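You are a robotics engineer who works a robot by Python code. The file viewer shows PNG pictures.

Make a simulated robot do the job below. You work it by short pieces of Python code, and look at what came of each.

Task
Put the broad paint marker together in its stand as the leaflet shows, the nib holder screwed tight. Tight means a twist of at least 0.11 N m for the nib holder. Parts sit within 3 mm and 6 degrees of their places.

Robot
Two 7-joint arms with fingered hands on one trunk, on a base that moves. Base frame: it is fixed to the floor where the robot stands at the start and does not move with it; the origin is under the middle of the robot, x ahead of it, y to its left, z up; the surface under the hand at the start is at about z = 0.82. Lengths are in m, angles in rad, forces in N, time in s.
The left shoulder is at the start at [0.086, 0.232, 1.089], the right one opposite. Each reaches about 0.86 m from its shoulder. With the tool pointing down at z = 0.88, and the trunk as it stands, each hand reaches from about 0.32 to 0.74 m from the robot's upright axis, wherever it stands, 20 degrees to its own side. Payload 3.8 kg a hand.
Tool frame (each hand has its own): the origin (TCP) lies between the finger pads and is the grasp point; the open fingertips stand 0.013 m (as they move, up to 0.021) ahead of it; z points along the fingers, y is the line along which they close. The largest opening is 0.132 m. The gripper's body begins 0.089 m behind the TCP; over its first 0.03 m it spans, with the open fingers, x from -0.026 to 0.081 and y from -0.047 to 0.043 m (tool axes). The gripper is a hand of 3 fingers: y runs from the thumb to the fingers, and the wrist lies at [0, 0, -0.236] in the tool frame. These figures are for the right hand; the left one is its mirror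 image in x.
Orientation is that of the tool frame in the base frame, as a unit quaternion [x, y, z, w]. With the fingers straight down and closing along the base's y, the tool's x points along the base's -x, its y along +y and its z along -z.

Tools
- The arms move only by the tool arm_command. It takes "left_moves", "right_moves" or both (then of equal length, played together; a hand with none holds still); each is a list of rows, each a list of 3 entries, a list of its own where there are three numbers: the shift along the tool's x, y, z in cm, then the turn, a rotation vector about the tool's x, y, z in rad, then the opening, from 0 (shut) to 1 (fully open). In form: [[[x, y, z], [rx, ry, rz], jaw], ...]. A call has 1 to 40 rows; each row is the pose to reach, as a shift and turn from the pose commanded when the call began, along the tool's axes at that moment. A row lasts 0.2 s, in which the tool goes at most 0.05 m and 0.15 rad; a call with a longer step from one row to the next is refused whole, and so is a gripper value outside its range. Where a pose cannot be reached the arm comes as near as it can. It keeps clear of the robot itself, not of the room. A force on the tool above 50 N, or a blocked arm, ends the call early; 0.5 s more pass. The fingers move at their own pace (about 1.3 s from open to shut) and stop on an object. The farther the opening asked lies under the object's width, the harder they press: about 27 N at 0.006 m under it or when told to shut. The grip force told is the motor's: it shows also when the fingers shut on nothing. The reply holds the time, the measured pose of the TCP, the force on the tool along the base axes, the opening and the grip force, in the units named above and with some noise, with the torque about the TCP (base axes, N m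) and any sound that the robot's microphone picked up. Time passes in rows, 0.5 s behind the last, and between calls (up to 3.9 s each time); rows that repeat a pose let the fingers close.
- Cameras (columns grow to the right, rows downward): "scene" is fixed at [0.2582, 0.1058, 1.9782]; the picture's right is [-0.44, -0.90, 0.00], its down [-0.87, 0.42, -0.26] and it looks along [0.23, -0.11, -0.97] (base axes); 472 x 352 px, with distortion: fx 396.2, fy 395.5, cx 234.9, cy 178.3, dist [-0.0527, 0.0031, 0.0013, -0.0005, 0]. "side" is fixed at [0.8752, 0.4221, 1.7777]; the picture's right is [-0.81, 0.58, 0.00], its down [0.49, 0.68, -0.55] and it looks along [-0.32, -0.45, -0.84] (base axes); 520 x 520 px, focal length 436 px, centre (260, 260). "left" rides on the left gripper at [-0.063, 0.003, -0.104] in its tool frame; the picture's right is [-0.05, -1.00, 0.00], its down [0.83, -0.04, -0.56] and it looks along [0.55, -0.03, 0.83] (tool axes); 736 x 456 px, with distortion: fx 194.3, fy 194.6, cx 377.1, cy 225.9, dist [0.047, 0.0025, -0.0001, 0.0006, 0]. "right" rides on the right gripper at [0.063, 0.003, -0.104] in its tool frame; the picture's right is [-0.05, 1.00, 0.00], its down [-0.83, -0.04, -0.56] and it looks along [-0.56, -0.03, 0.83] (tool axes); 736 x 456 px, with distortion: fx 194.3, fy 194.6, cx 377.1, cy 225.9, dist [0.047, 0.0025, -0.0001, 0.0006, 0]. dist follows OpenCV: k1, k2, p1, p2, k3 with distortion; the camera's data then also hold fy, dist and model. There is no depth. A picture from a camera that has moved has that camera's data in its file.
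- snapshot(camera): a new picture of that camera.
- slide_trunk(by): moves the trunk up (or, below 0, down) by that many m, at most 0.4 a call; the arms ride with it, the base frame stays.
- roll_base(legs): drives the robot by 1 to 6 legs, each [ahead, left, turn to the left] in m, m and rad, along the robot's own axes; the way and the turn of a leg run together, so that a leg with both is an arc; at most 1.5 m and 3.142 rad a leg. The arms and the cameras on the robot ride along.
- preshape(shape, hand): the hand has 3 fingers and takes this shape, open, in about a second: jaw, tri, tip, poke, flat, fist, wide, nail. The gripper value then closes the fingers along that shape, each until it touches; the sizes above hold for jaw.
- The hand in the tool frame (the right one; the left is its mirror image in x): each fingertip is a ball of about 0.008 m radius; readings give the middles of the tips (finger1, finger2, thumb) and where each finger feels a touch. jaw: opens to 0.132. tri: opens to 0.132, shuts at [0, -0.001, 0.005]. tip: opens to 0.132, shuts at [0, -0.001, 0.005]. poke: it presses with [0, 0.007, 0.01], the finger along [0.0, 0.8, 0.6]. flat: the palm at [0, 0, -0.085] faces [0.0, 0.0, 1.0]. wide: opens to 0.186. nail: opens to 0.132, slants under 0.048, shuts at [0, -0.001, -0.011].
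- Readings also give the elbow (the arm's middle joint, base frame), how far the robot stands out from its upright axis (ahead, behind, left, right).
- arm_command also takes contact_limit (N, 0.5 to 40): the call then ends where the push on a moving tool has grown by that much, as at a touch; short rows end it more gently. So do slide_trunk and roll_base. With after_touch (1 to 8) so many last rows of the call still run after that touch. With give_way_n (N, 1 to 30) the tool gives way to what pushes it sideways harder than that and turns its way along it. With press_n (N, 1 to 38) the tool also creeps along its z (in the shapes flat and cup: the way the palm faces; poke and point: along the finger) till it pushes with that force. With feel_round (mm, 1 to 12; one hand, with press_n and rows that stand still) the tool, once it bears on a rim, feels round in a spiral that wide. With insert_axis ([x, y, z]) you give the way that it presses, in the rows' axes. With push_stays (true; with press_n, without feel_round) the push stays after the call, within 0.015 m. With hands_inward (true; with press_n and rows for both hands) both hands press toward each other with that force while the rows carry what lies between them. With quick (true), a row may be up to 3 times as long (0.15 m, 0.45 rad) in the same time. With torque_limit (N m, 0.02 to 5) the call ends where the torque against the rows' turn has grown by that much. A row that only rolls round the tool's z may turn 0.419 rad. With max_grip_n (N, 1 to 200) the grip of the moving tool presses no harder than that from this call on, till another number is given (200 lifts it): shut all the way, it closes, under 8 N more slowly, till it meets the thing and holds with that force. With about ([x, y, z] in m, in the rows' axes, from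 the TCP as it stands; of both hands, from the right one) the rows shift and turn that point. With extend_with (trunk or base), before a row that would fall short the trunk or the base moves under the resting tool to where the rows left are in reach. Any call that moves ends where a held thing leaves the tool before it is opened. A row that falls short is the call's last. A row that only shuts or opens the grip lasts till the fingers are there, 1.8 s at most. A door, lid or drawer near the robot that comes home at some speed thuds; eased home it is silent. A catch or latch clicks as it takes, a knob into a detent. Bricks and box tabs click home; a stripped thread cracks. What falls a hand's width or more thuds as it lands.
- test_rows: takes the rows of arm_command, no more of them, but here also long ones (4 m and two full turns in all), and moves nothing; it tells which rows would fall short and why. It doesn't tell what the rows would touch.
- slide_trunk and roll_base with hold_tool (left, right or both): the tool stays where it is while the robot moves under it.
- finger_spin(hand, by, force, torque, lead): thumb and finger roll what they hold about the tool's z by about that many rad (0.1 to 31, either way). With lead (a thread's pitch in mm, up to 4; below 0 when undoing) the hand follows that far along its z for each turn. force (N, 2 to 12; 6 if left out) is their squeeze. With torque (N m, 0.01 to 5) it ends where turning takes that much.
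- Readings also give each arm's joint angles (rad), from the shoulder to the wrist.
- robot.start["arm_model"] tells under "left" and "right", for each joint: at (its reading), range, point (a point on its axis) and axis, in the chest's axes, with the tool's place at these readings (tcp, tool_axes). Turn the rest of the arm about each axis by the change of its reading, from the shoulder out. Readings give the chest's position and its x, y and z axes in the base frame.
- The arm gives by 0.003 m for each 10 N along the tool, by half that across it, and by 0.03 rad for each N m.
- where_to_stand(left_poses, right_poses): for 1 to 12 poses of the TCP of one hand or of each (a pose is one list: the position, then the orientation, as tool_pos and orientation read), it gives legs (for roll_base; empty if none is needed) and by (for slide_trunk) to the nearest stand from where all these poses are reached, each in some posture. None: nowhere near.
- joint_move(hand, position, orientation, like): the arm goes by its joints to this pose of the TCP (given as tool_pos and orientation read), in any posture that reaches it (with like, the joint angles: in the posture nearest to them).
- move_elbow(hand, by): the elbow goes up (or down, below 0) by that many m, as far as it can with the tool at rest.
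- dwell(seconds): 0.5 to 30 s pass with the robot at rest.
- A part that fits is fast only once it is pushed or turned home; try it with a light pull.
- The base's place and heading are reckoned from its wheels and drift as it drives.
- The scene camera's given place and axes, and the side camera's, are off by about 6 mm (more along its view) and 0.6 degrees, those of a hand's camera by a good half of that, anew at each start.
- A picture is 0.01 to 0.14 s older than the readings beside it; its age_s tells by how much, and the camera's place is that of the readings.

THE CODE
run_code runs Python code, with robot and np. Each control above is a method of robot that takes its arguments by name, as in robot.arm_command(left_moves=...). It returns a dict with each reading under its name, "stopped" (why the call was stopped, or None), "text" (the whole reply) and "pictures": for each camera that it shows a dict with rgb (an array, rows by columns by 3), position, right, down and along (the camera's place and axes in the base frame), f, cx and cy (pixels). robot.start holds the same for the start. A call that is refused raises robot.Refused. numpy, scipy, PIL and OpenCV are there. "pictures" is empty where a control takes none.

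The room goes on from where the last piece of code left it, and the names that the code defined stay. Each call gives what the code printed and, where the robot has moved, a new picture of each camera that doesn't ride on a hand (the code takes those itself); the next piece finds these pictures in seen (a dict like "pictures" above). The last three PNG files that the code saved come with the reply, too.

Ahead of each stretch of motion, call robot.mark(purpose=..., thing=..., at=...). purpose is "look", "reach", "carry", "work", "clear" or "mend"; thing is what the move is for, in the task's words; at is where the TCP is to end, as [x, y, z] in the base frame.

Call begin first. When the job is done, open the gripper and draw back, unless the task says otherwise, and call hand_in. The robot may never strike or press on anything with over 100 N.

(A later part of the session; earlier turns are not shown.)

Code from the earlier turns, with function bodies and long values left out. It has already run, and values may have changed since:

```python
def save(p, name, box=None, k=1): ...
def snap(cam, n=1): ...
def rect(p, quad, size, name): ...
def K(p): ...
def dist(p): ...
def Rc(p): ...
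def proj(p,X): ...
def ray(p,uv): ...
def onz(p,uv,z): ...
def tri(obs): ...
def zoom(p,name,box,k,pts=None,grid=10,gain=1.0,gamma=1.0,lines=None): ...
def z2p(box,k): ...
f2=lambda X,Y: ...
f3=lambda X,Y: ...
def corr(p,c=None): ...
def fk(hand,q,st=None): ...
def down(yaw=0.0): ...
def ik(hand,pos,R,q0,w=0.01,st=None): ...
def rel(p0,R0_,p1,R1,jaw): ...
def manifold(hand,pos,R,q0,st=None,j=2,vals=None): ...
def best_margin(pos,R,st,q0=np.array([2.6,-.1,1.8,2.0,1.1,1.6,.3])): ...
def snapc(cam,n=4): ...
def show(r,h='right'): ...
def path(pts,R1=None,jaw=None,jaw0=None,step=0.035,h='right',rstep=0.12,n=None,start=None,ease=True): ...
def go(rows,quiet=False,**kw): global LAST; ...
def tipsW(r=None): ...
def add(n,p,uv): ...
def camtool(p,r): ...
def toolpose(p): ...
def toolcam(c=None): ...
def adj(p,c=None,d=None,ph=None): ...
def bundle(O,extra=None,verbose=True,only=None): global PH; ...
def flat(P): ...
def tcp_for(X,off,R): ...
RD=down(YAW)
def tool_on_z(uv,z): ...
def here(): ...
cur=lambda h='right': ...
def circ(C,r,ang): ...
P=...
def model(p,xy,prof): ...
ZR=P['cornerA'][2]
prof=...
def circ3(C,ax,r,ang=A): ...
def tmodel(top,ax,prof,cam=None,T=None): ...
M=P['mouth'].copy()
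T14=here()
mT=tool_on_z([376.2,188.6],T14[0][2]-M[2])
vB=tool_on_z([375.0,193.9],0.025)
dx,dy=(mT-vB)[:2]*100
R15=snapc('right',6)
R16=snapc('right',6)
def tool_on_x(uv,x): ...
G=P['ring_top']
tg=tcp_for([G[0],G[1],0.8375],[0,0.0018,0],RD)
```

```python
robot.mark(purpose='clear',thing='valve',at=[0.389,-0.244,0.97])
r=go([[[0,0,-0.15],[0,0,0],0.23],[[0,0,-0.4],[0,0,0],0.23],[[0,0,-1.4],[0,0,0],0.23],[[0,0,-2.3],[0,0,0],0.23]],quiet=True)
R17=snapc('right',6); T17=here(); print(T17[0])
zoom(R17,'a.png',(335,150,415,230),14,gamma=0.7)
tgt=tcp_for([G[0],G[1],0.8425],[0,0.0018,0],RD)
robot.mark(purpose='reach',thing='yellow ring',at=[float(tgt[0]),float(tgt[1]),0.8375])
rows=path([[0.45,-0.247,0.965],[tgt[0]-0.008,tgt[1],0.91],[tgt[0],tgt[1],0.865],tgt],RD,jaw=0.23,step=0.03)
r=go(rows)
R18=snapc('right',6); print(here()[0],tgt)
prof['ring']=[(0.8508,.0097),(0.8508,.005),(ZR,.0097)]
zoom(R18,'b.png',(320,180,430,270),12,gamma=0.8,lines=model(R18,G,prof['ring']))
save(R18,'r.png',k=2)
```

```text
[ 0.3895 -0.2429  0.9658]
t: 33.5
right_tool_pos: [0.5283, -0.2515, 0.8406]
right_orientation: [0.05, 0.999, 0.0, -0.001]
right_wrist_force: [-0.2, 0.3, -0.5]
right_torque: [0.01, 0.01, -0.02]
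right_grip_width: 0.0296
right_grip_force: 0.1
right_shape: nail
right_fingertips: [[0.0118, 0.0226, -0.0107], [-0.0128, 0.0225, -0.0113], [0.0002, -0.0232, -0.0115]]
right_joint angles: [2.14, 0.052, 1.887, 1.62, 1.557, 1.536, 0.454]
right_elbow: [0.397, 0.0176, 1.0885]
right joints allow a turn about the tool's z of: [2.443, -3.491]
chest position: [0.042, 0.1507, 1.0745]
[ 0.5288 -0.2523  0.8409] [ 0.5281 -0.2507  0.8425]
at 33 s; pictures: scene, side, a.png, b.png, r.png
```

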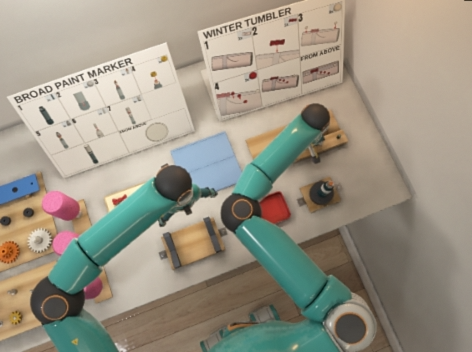

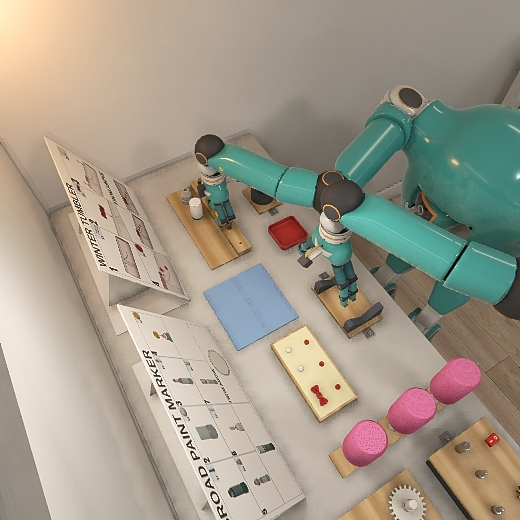

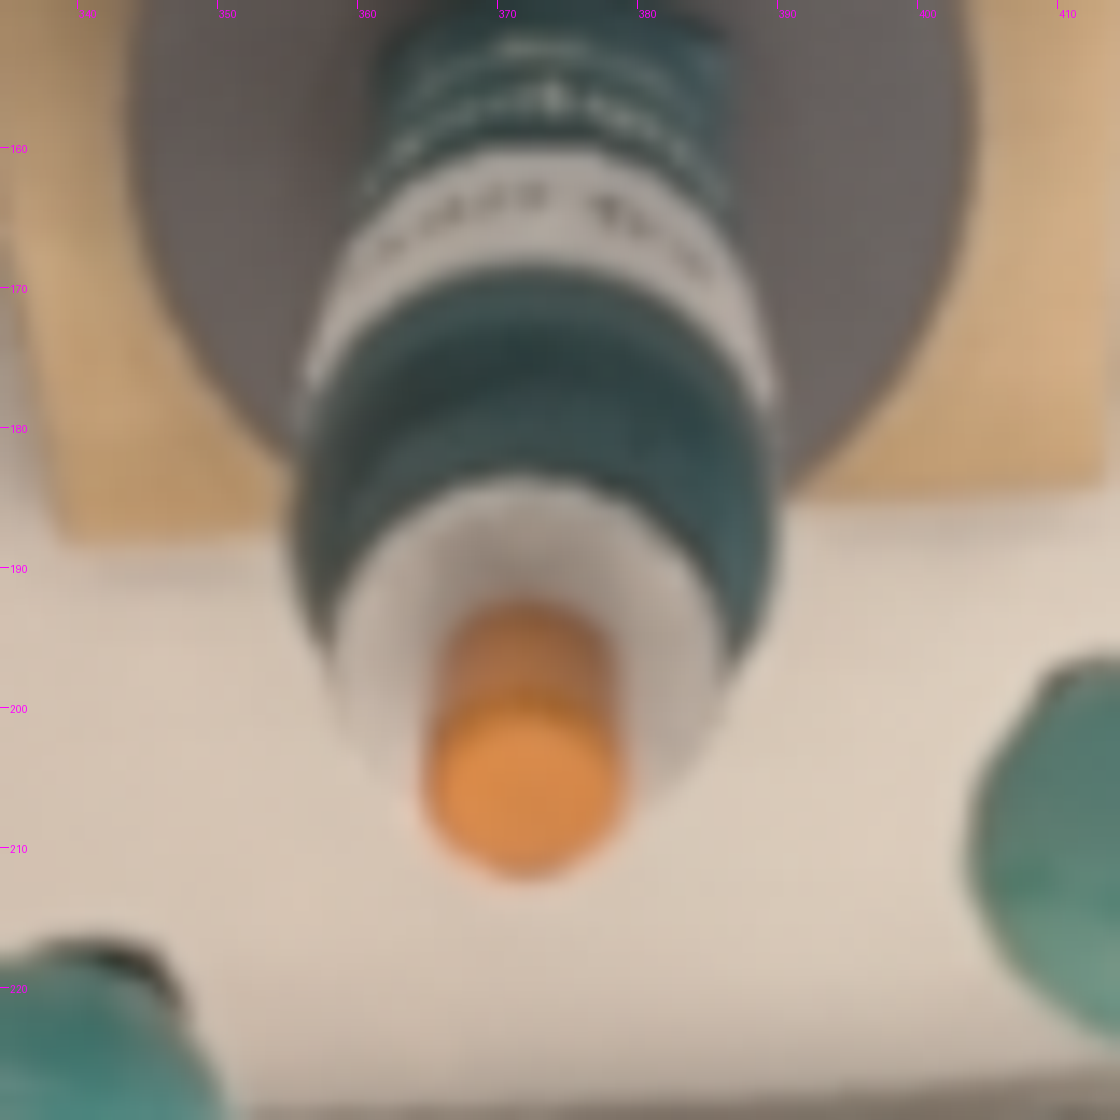

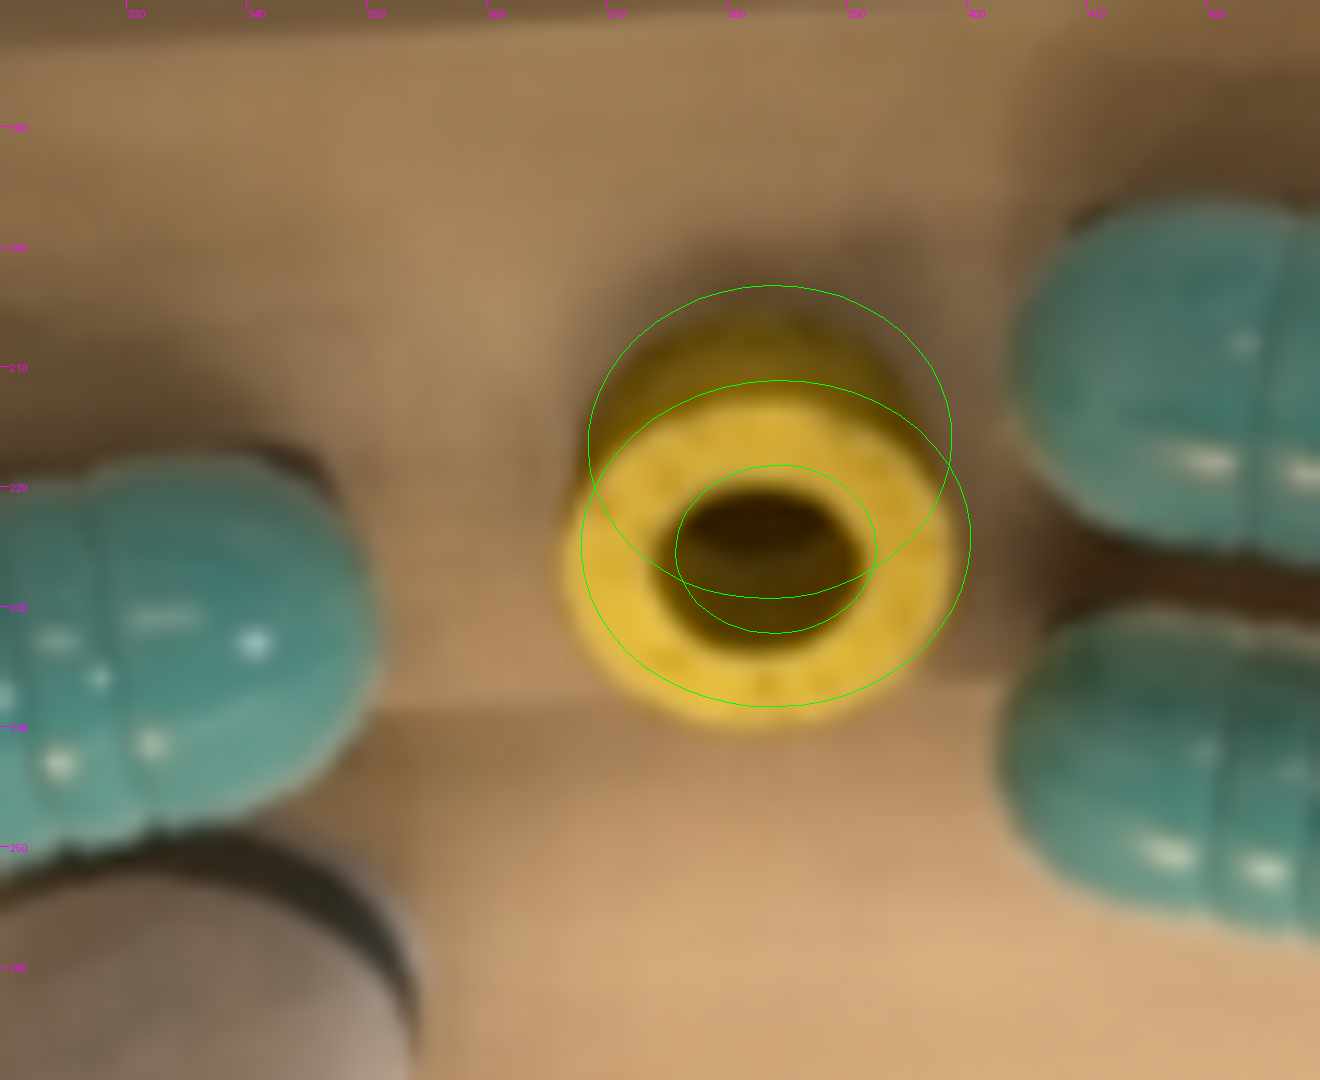

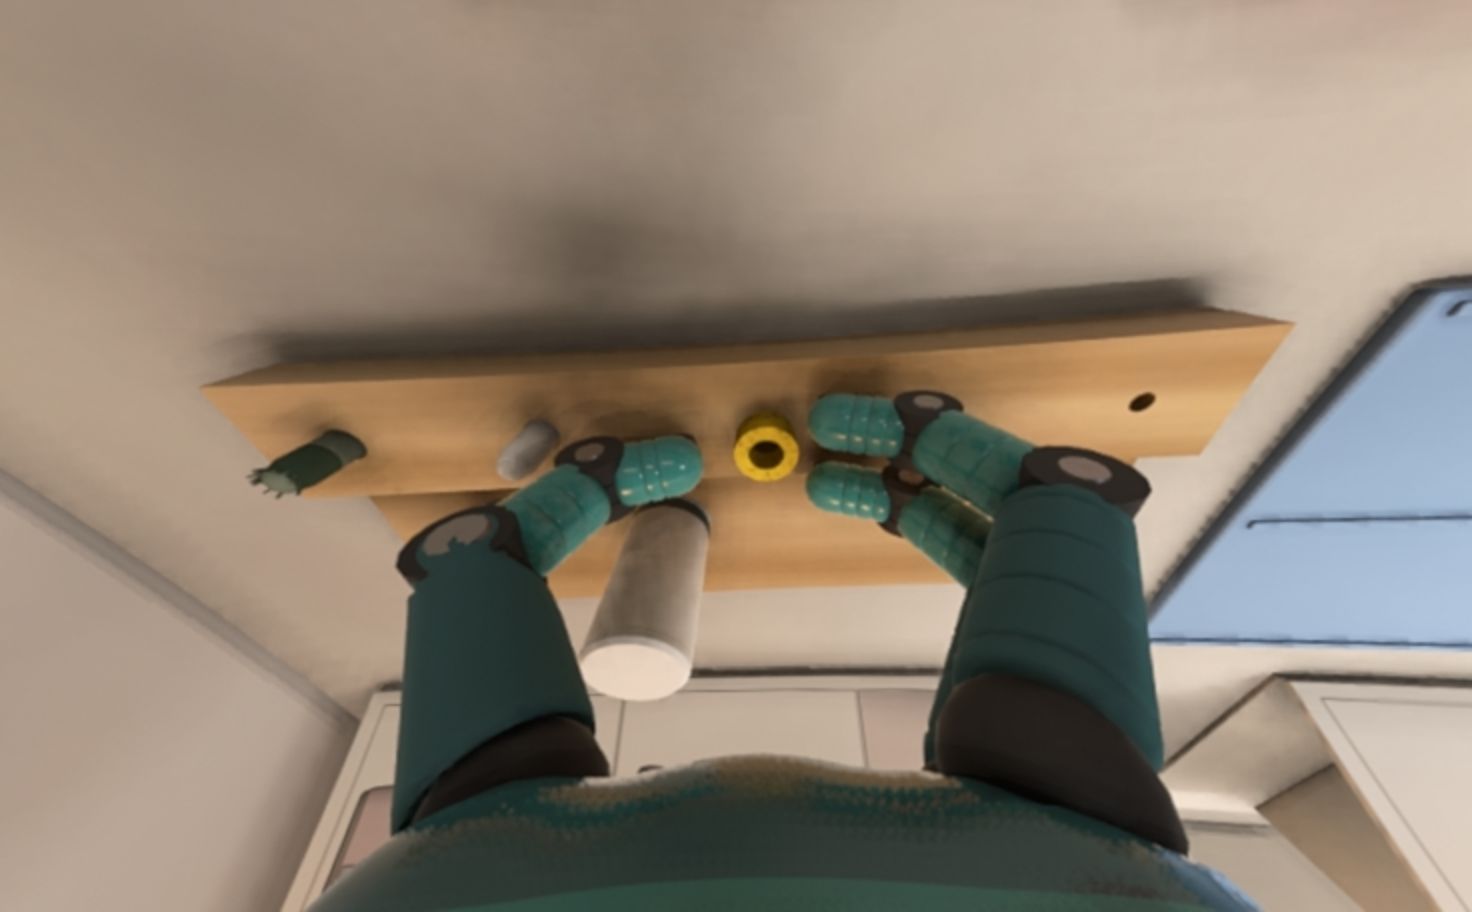

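```python
h=here()[0]; gT=tool_on_z([382.7,226.8],h[2]-0.8508); print(gT)
d=[gT[0]*100+0.02,(gT[1]-0.002)*100,(h[2]-0.8385)*100]
r=go([[d,[0,0,0],0.23]]*3+[[d,[0,0,0],0.0]]*7,press_n=2,max_grip_n=5)
R19=snapc('right',6); print(here()[0])
zoom(R19,'b.png',(320,180,430,270),12,gamma=0.8)
```

```text
[ 0.0008  0.0032 -0.0099]
t: 36.0
right_tool_pos: [0.5271, -0.2503, 0.8383]
right_orientation: [0.05, 0.999, 0.0, -0.001]
right_wrist_force: [-0.3, -0.9, 1.7]
right_mean force: [0.17, 0.18, 1.78]
right_torque: [0.02, -0.02, 0.0]
right_grip_width: 0.0109
right_grip_force: 5.4
right_shape: nail
right_fingertips: [[0.0123, 0.0136, -0.0104], [-0.0118, 0.0125, -0.0111], [-0.0001, -0.0145, -0.0125]]
right_touch: [[0.0084, 0.0093, -0.007], [-0.0061, 0.0073, -0.0091], [0.0003, -0.008, -0.0124]]
right_joint angles: [2.135, 0.047, 1.89, 1.625, 1.564, 1.532, 0.452]
right_elbow: [0.396, 0.0198, 1.086]
right joints allow a turn about the tool's z of: [2.443, -3.316]
chest position: [0.0419, 0.1506, 1.0745]
[ 0.5272 -0.2507  0.8375]
at 36 s; pictures: scene, side, b.png
```

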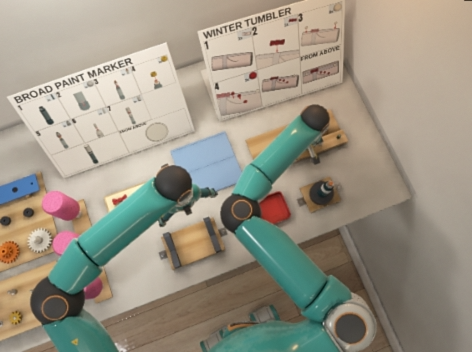

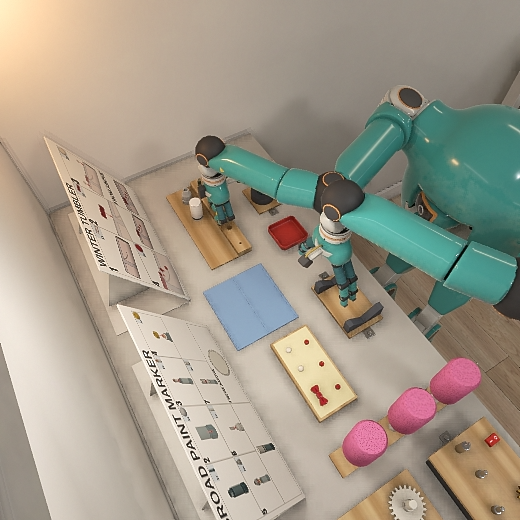

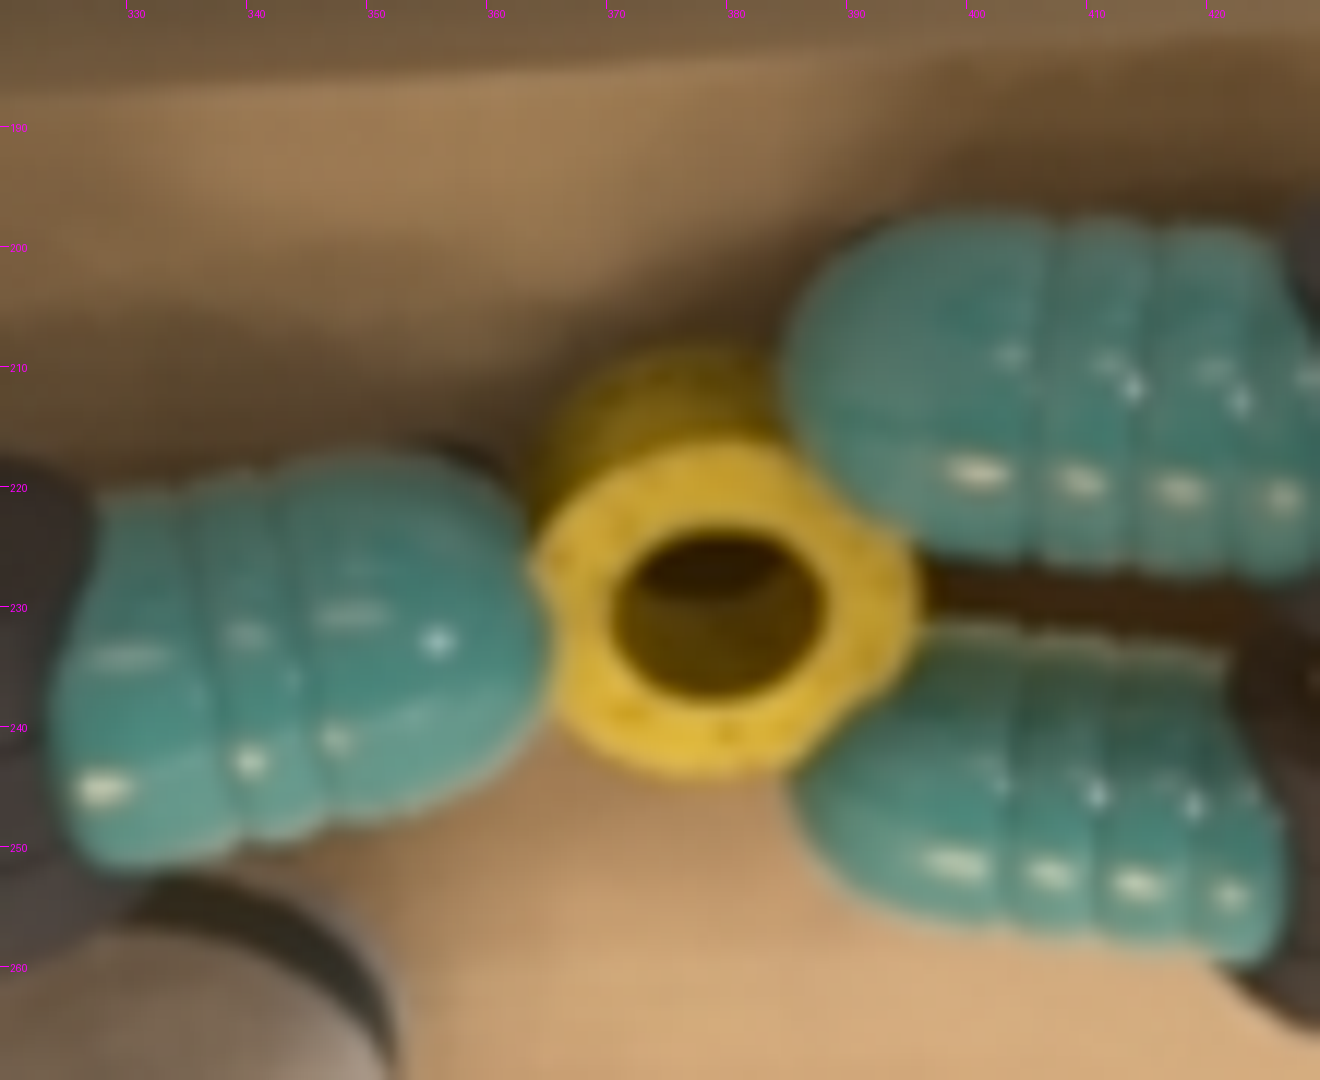

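```python
print('stem top seen at',onz(corr(R17),[372.0,205.8],0.9588),M)
gT=tool_on_z([379.4,230.7],-0.0131); print(gT)
robot.mark(purpose='carry',thing='yellow ring',at=[0.383,-0.246,0.945])
h=here()[0]
tgt=tcp_for([M[0],M[1]+0.0005,0.978],[gT[0],gT[1],0],RD)
rows=[[[0,0,-0.4],[0,0,0],0.0],[[0,0,-1.2],[0,0,0],0.0]]+path([[h[0],h[1],0.865],[0.51,-0.25,0.925],[0.44,-0.248,0.985],tgt],RD,jaw=0.0,step=0.03)[1:]
r=go(rows)
R20=snapc('right',6); T20=here(); print(T20[0],tgt)
sp=[(0.9588,.0046),(0.9478,.0046),(0.9478,.0097),(M[2],.0097)]
zoom(R20,'a.png',(335,160,425,250),14,gamma=0.7,lines=model(R20,M,sp))
zoom(R20,'b.png',(335,160,425,250),14,gamma=0.7)
```

```text
stem top seen at [ 0.3825 -0.2453  0.9588] [ 0.3826 -0.2455  0.9458]
[ 0.0003  0.0012 -0.0131]
t: 38.9
right_tool_pos: [0.3815, -0.248, 0.977]
right_orientation: [0.05, 0.999, 0.0, 0.004]
right_wrist_force: [0.0, -0.3, 0.0]
right_torque: [0.02, 0.02, -0.03]
right_grip_width: 0.0102
right_grip_force: 4.6
right_shape: nail
right_fingertips: [[0.012, 0.0122, -0.0108], [-0.0123, 0.0111, -0.011], [0.0003, -0.0166, -0.0116]]
right_touch: [[0.007, 0.0071, -0.0065], [-0.0051, 0.0077, -0.0083], [0.0006, -0.0096, -0.0116]]
right_joint angles: [2.419, 0.016, 1.677, 2.107, 1.223, 1.658, 0.038]
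right_elbow: [0.3727, 0.0493, 1.1814]
right joints allow a turn about the tool's z of: [2.967, -3.316]
chest position: [0.0417, 0.1508, 1.0735]
[ 0.382  -0.2481  0.9771] [ 0.3828 -0.2462  0.978 ]
at 39 s; pictures: scene, side, a.png, b.png
```

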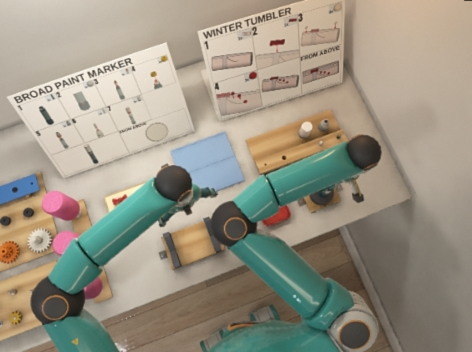

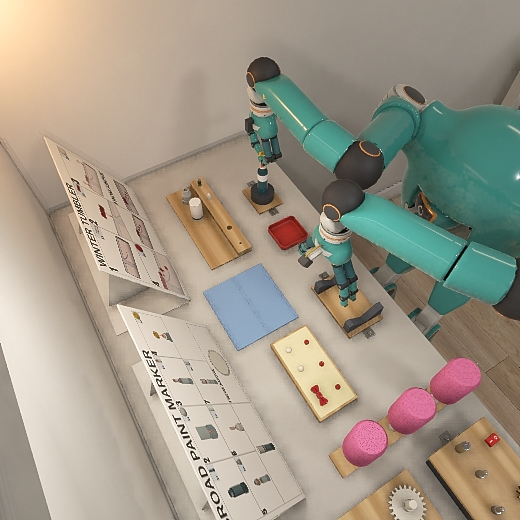

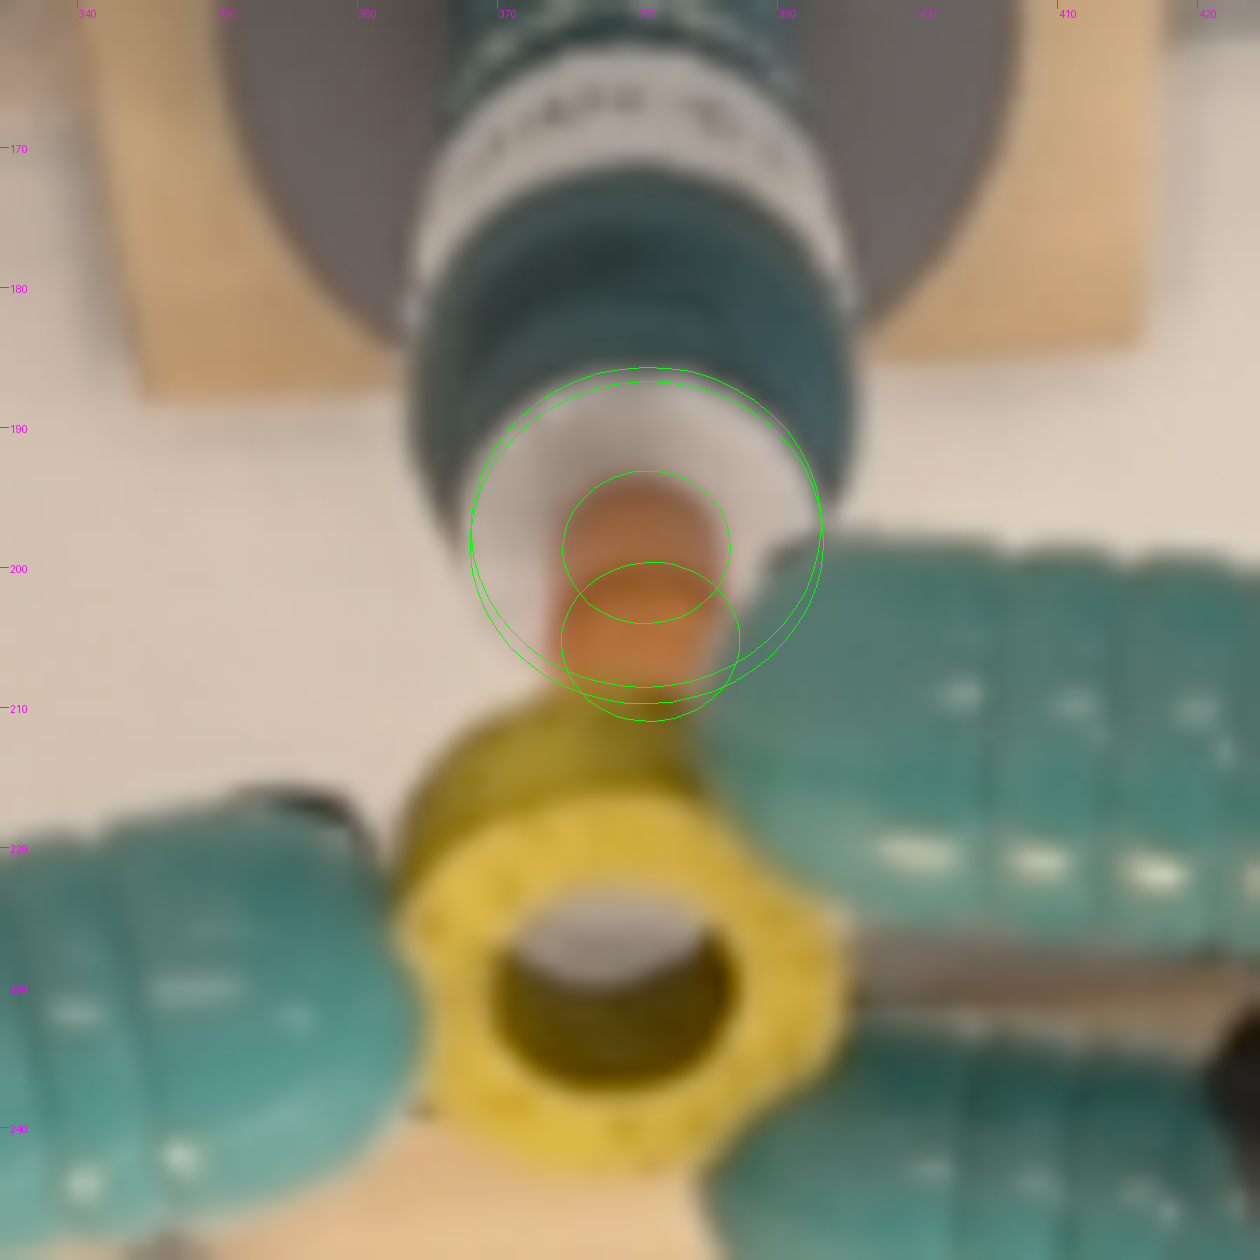

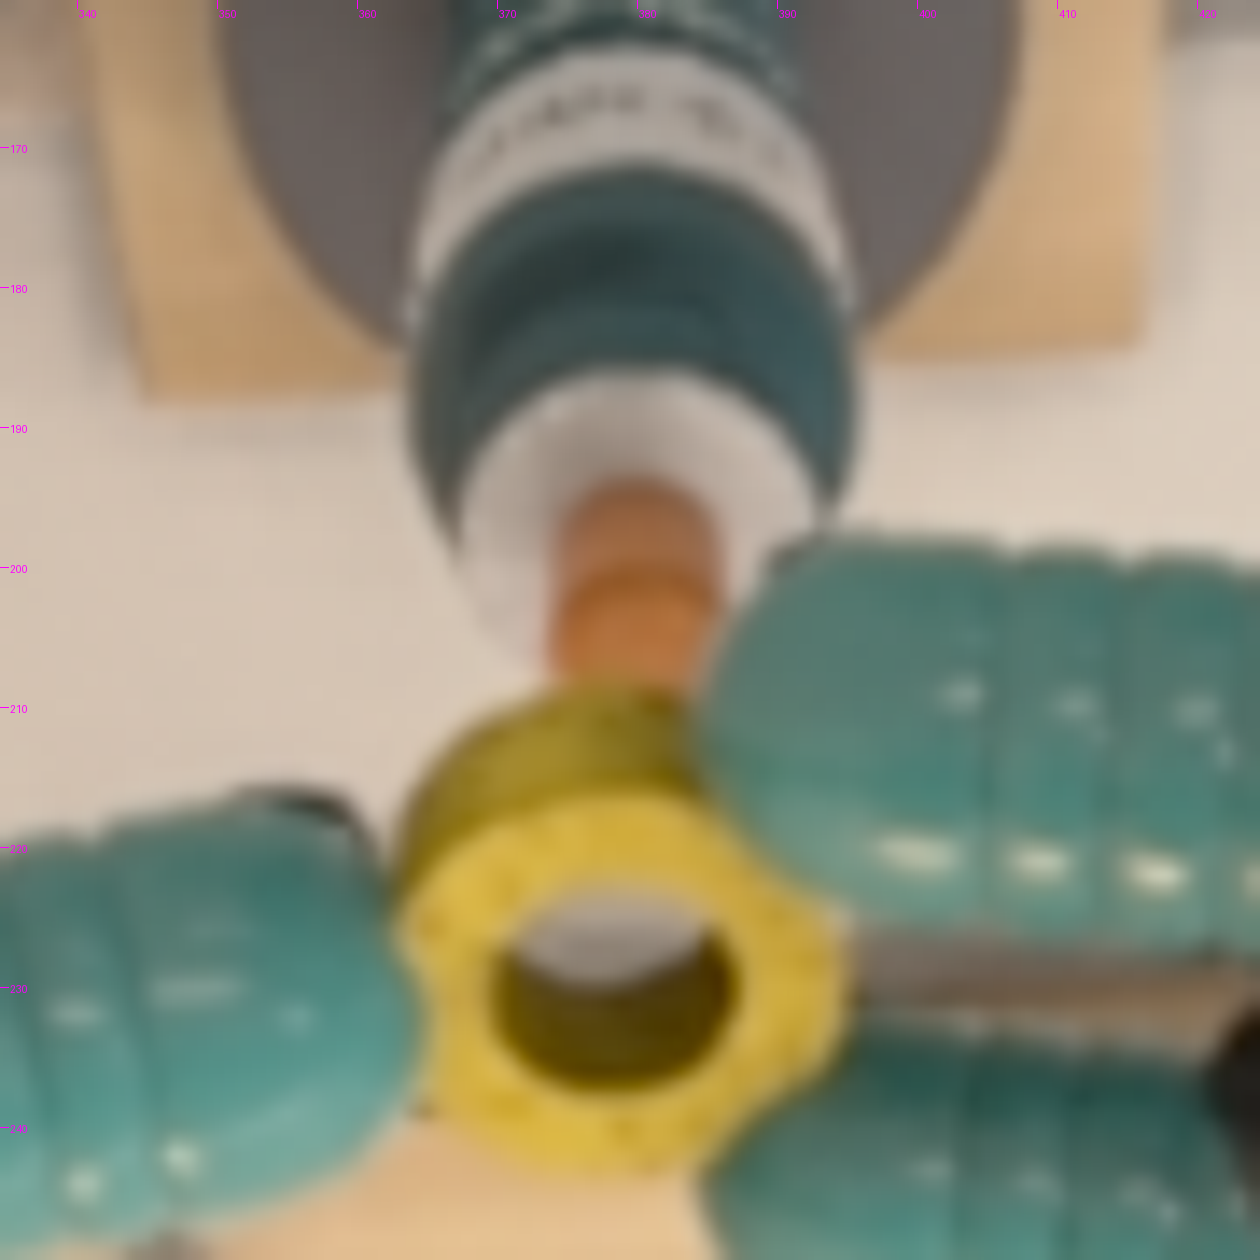

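```python
sT=tool_on_z([380.0,205.6],T20[0][2]-0.9588); gB=tool_on_z([377.7,222.7],-0.0031); gT=tool_on_z([378.4,230.1],-0.0131); print(sT,gB,gT)
d=(sT-gB)*100
r=go([[[d[0],d[1],(d[2]-0.3)*f],[0,0,0],0.0] for f in (0.35,0.75,1.0)],quiet=True)
R21=snapc('right',6); T21=here(); print(T21[0],T21[1].as_quat())
zoom(R21,'a.png',(335,170,425,250),14,gamma=0.7,lines=tmodel([gB[0],gB[1],T21[0][2]-0.9588],[0,0,1],[(0,.0046),(0.011,.0046),(0.011,.0097),(0.013,.0097)]))
```

```text
[0.0003 0.002  0.0183] [-0.0005  0.0002 -0.0031] [ 0.0008  0.0006 -0.0131]
[ 0.3821 -0.2453  0.9579] [ 0.0498  0.9988 -0.      0.0026]
at 40 s; pictures: scene, side, a.png
```

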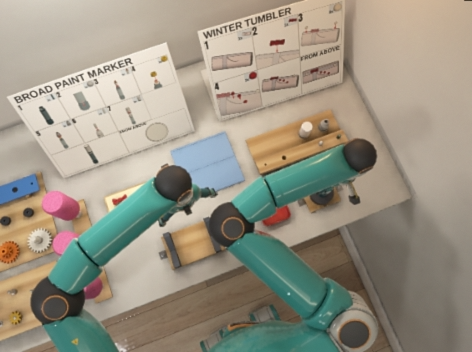

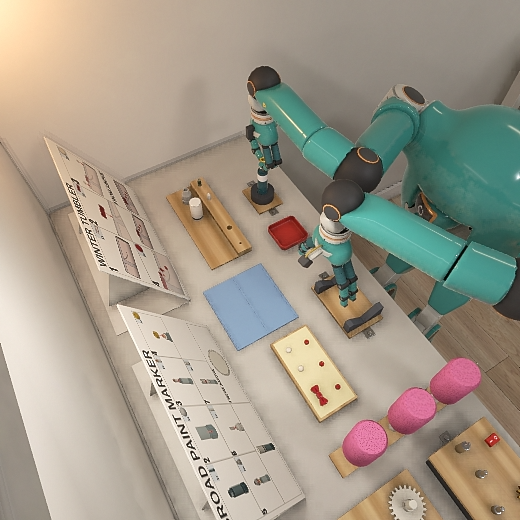

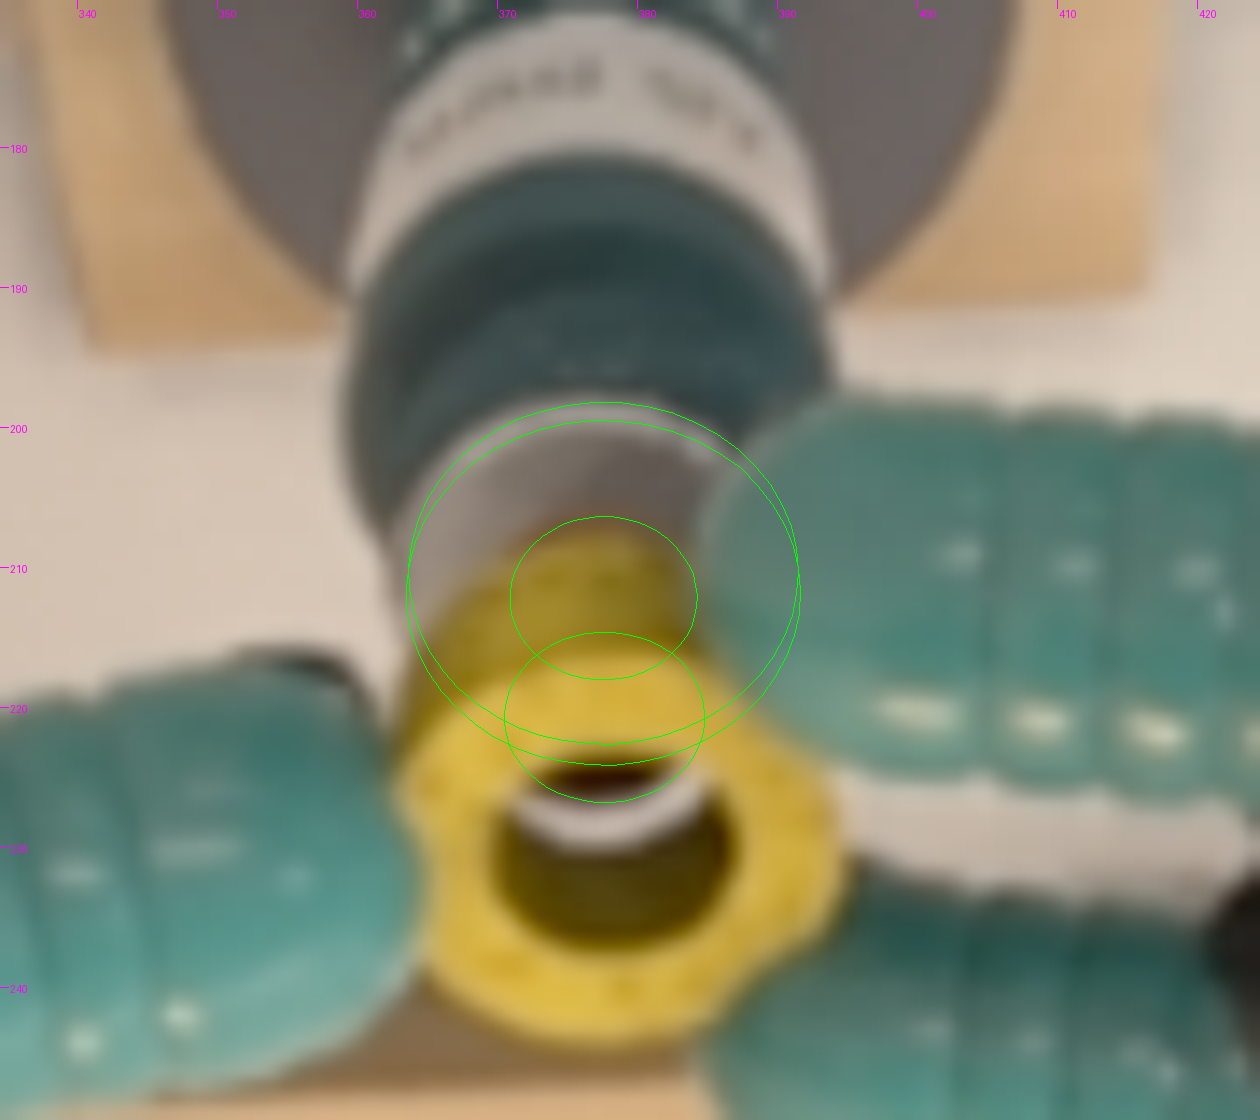

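```python
r=go([[[0.0,-0.06,z],[0,0,0],0.0] for z in (0.1,0.3,0.5,0.8,1.1,1.3,1.45,1.6)],contact_limit=2.0)
R22=snapc('right',6); T22=here(); print(T22[0],T22[1].as_quat())
zoom(R22,'a.png',(335,170,425,250),14,gamma=0.7)
```

```text
t: 42.0
right_tool_pos: [0.3816, -0.2437, 0.9459]
right_orientation: [0.05, 0.999, 0.0, 0.003]
right_wrist_force: [0.3, -0.2, 0.5]
right_torque: [0.0, 0.01, 0.0]
right_grip_width: 0.0102
right_grip_force: 5.1
right_shape: nail
right_fingertips: [[0.012, 0.0122, -0.0108], [-0.0123, 0.0111, -0.011], [0.0003, -0.0166, -0.0116]]
right_touch: [[0.0067, 0.0073, -0.0061], [-0.0072, 0.006, -0.006], [0.0008, -0.0093, -0.0108]]
right_joint angles: [2.365, -0.012, 1.724, 2.152, 1.3, 1.628, 0.023]
right_elbow: [0.3733, 0.0533, 1.1581]
right joints allow a turn about the tool's z of: [2.967, -3.316]
chest position: [0.0417, 0.1509, 1.0735]
stopped in row 8 (right hand): the force on the tool changed by as much as was asked; the commanded pose now lies on the row's line, as far along as the tool got
STOPPED stopped in row 8 (right hand): the force on the tool changed by as much as was asked; the commanded pose now lies on the row's line, as far along as the tool got
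[ 0.3815 -0.2441  0.9458] [0.0504 0.9987 0.0008 0.0025]
at 42 s; pictures: scene, side, a.png
```

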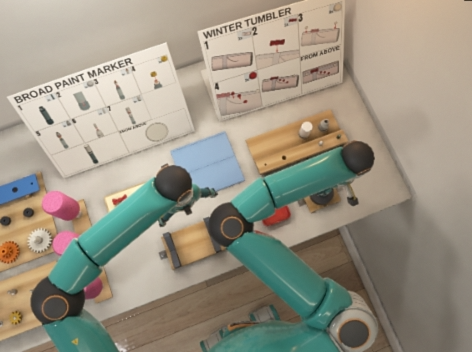

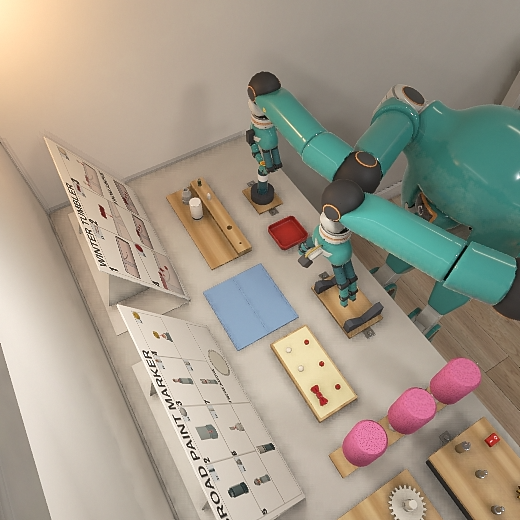

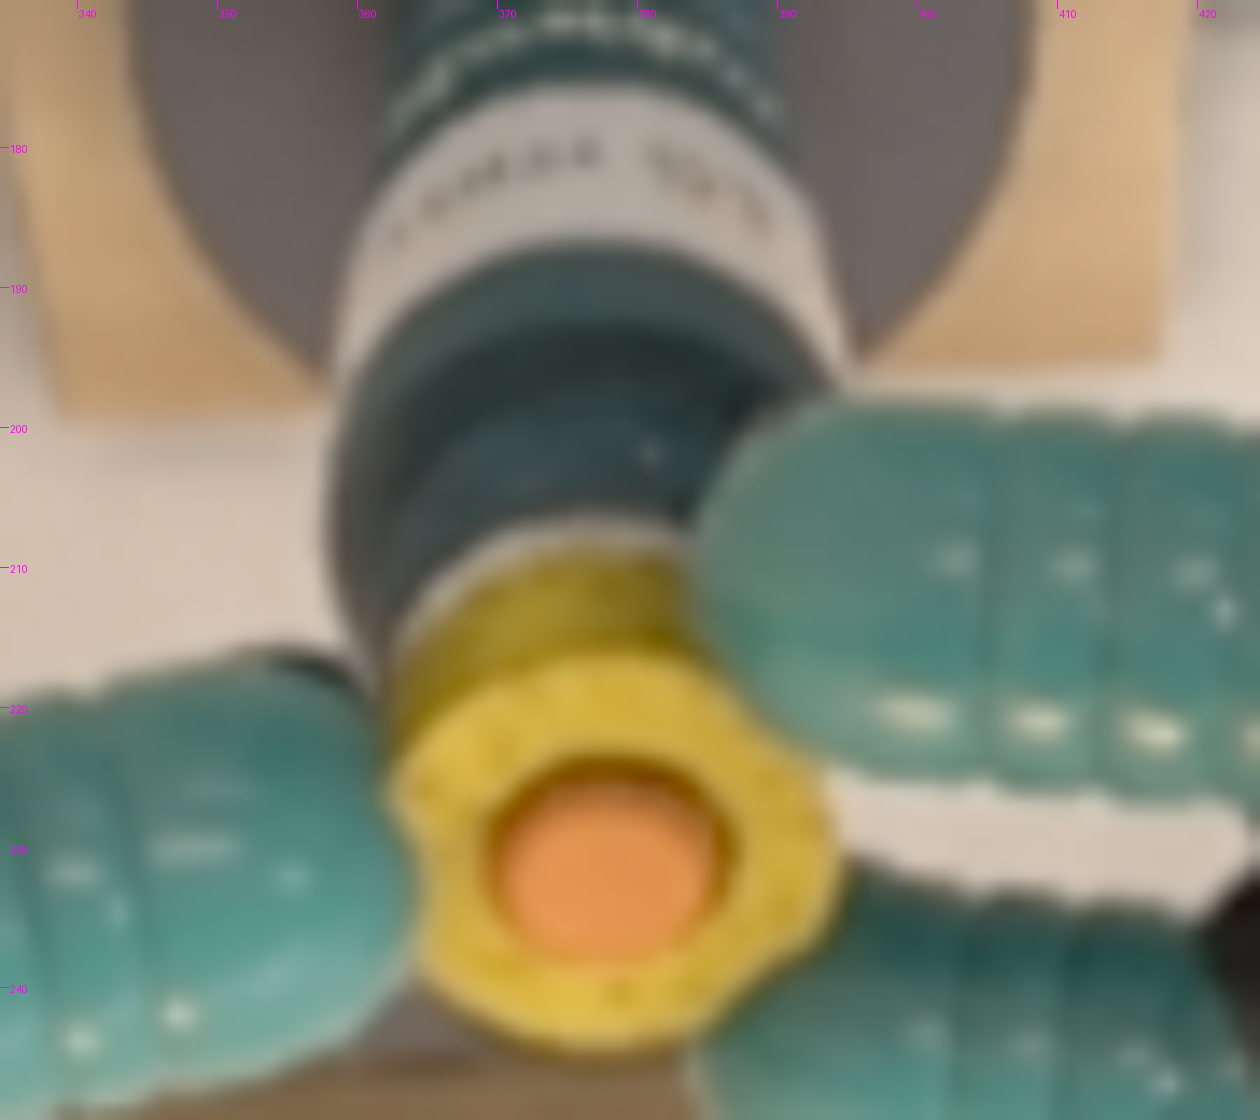

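```python
robot.mark(purpose='clear',thing='yellow ring',at=[0.3815,-0.244,0.946])
r=robot.preshape(shape='jaw',hand='right'); LAST=r; show(r)
R23=snapc('right',6); T23=here(); print(T23[0],T23[1].as_quat())
zoom(R23,'a.png',(335,170,425,250),14,gamma=0.7)
H=P['holder_top']; RH=down(1.47)
tgt=tcp_for([H[0],H[1],0.905],[0,0.002,0],RH)
rows=path([[0.39,-0.249,0.985],[0.47,-0.30,0.98],[0.55,-0.352,0.94],tgt],RH,jaw=0.23,jaw0=1.0,step=0.03,rstep=0.145)
print(len(rows),robot.test_rows(right_moves=rows+[rel(*cur(),tgt-[0,0,0.052],RH,0.23)])['text'])
```

```text
t: 42.9
right_tool_pos: [0.3829, -0.2439, 0.9459]
right_orientation: [0.051, 0.999, 0.0, 0.003]
right_wrist_force: [-0.1, 0.2, -0.7]
right_torque: [-0.07, -0.02, -0.01]
right_grip_width: 0.1253
right_grip_force: 0.0
right_shape: jaw
right_fingertips: [[0.0121, 0.0719, 0.007], [-0.012, 0.0645, 0.0085], [-0.0002, -0.0722, 0.005]]
right_joint angles: [2.365, -0.012, 1.726, 2.154, 1.302, 1.628, 0.023]
right_elbow: [0.3731, 0.0567, 1.158]
chest position: [0.0439, 0.1514, 1.0734]
[ 0.3819 -0.2438  0.945 ] [0.0506 0.9987 0.     0.0029]
14 every row is in reach
right fingertips at the last pose, as now bent (base frame): [[0.492, -0.365, 0.848], [0.496, -0.341, 0.847], [0.64, -0.367, 0.849]]
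at 43 s; pictures: scene, side, a.png
```

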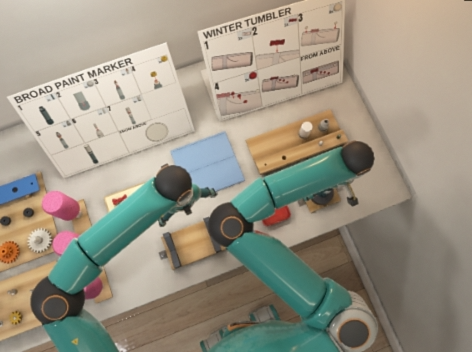

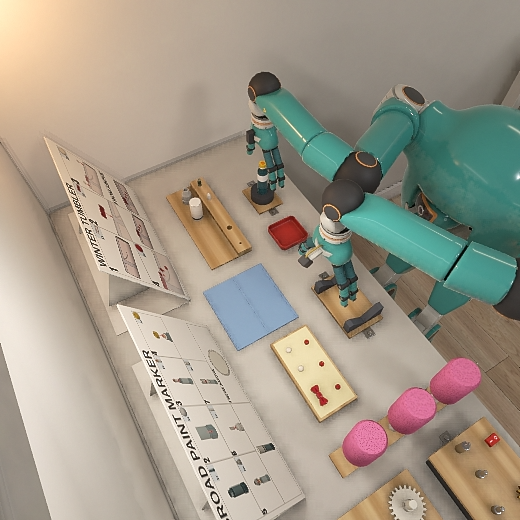

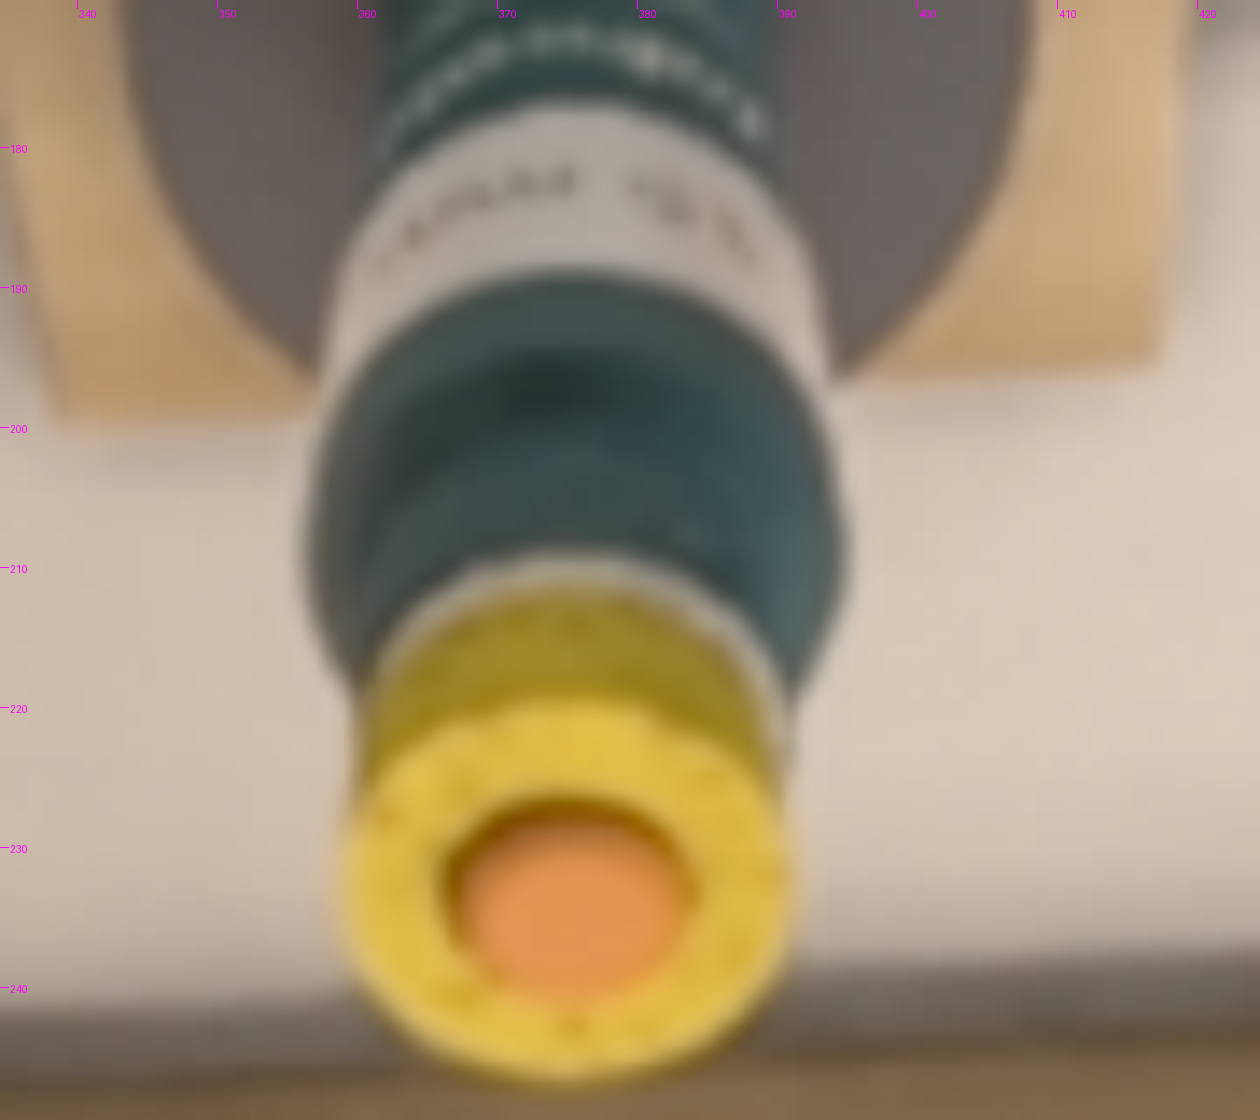

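```python
robot.mark(purpose='reach',thing='nib holder',at=[float(tgt[0]),float(tgt[1]),0.853])
r=go(rows)
R24=snapc('right',6); T24=here(); print(T24[0],T24[1].as_quat(),tgt)
prof['holder']=[(0.8724,.0075),(0.8724,.0052),(0.857,.0126),(0.838,.0126),(0.838,.0147),(0.826,.0147)]
zoom(R24,'a.png',(310,140,450,260),10,gamma=0.8,lines=model(R24,H,prof['holder']),pts=proj(corr(R24),tipsW()))
save(R24,'r.png',k=2)
```

```text
t: 46.4
right_tool_pos: [0.5645, -0.3618, 0.9055]
right_orientation: [-0.669, 0.743, 0.003, 0.001]
right_wrist_force: [0.1, 0.1, 0.5]
right_torque: [0.03, 0.01, -0.03]
right_grip_width: 0.0295
right_grip_force: 0.0
right_shape: jaw
right_fingertips: [[0.0123, 0.0233, 0.0049], [-0.0115, 0.0228, 0.0046], [-0.0007, -0.0237, 0.0042]]
right_joint angles: [2.227, 0.487, 1.957, 1.127, 1.318, 1.534, -0.998]
right_elbow: [0.4054, -0.1094, 1.1454]
right joints allow a turn about the tool's z of: [4.014, -2.269]
chest position: [0.0422, 0.1511, 1.072]
[ 0.5646 -0.3619  0.9047] [-0.6692  0.743   0.0029  0.0007] [ 0.5668 -0.3592  0.905 ]
at 46 s; pictures: scene, side, a.png, r.png
```

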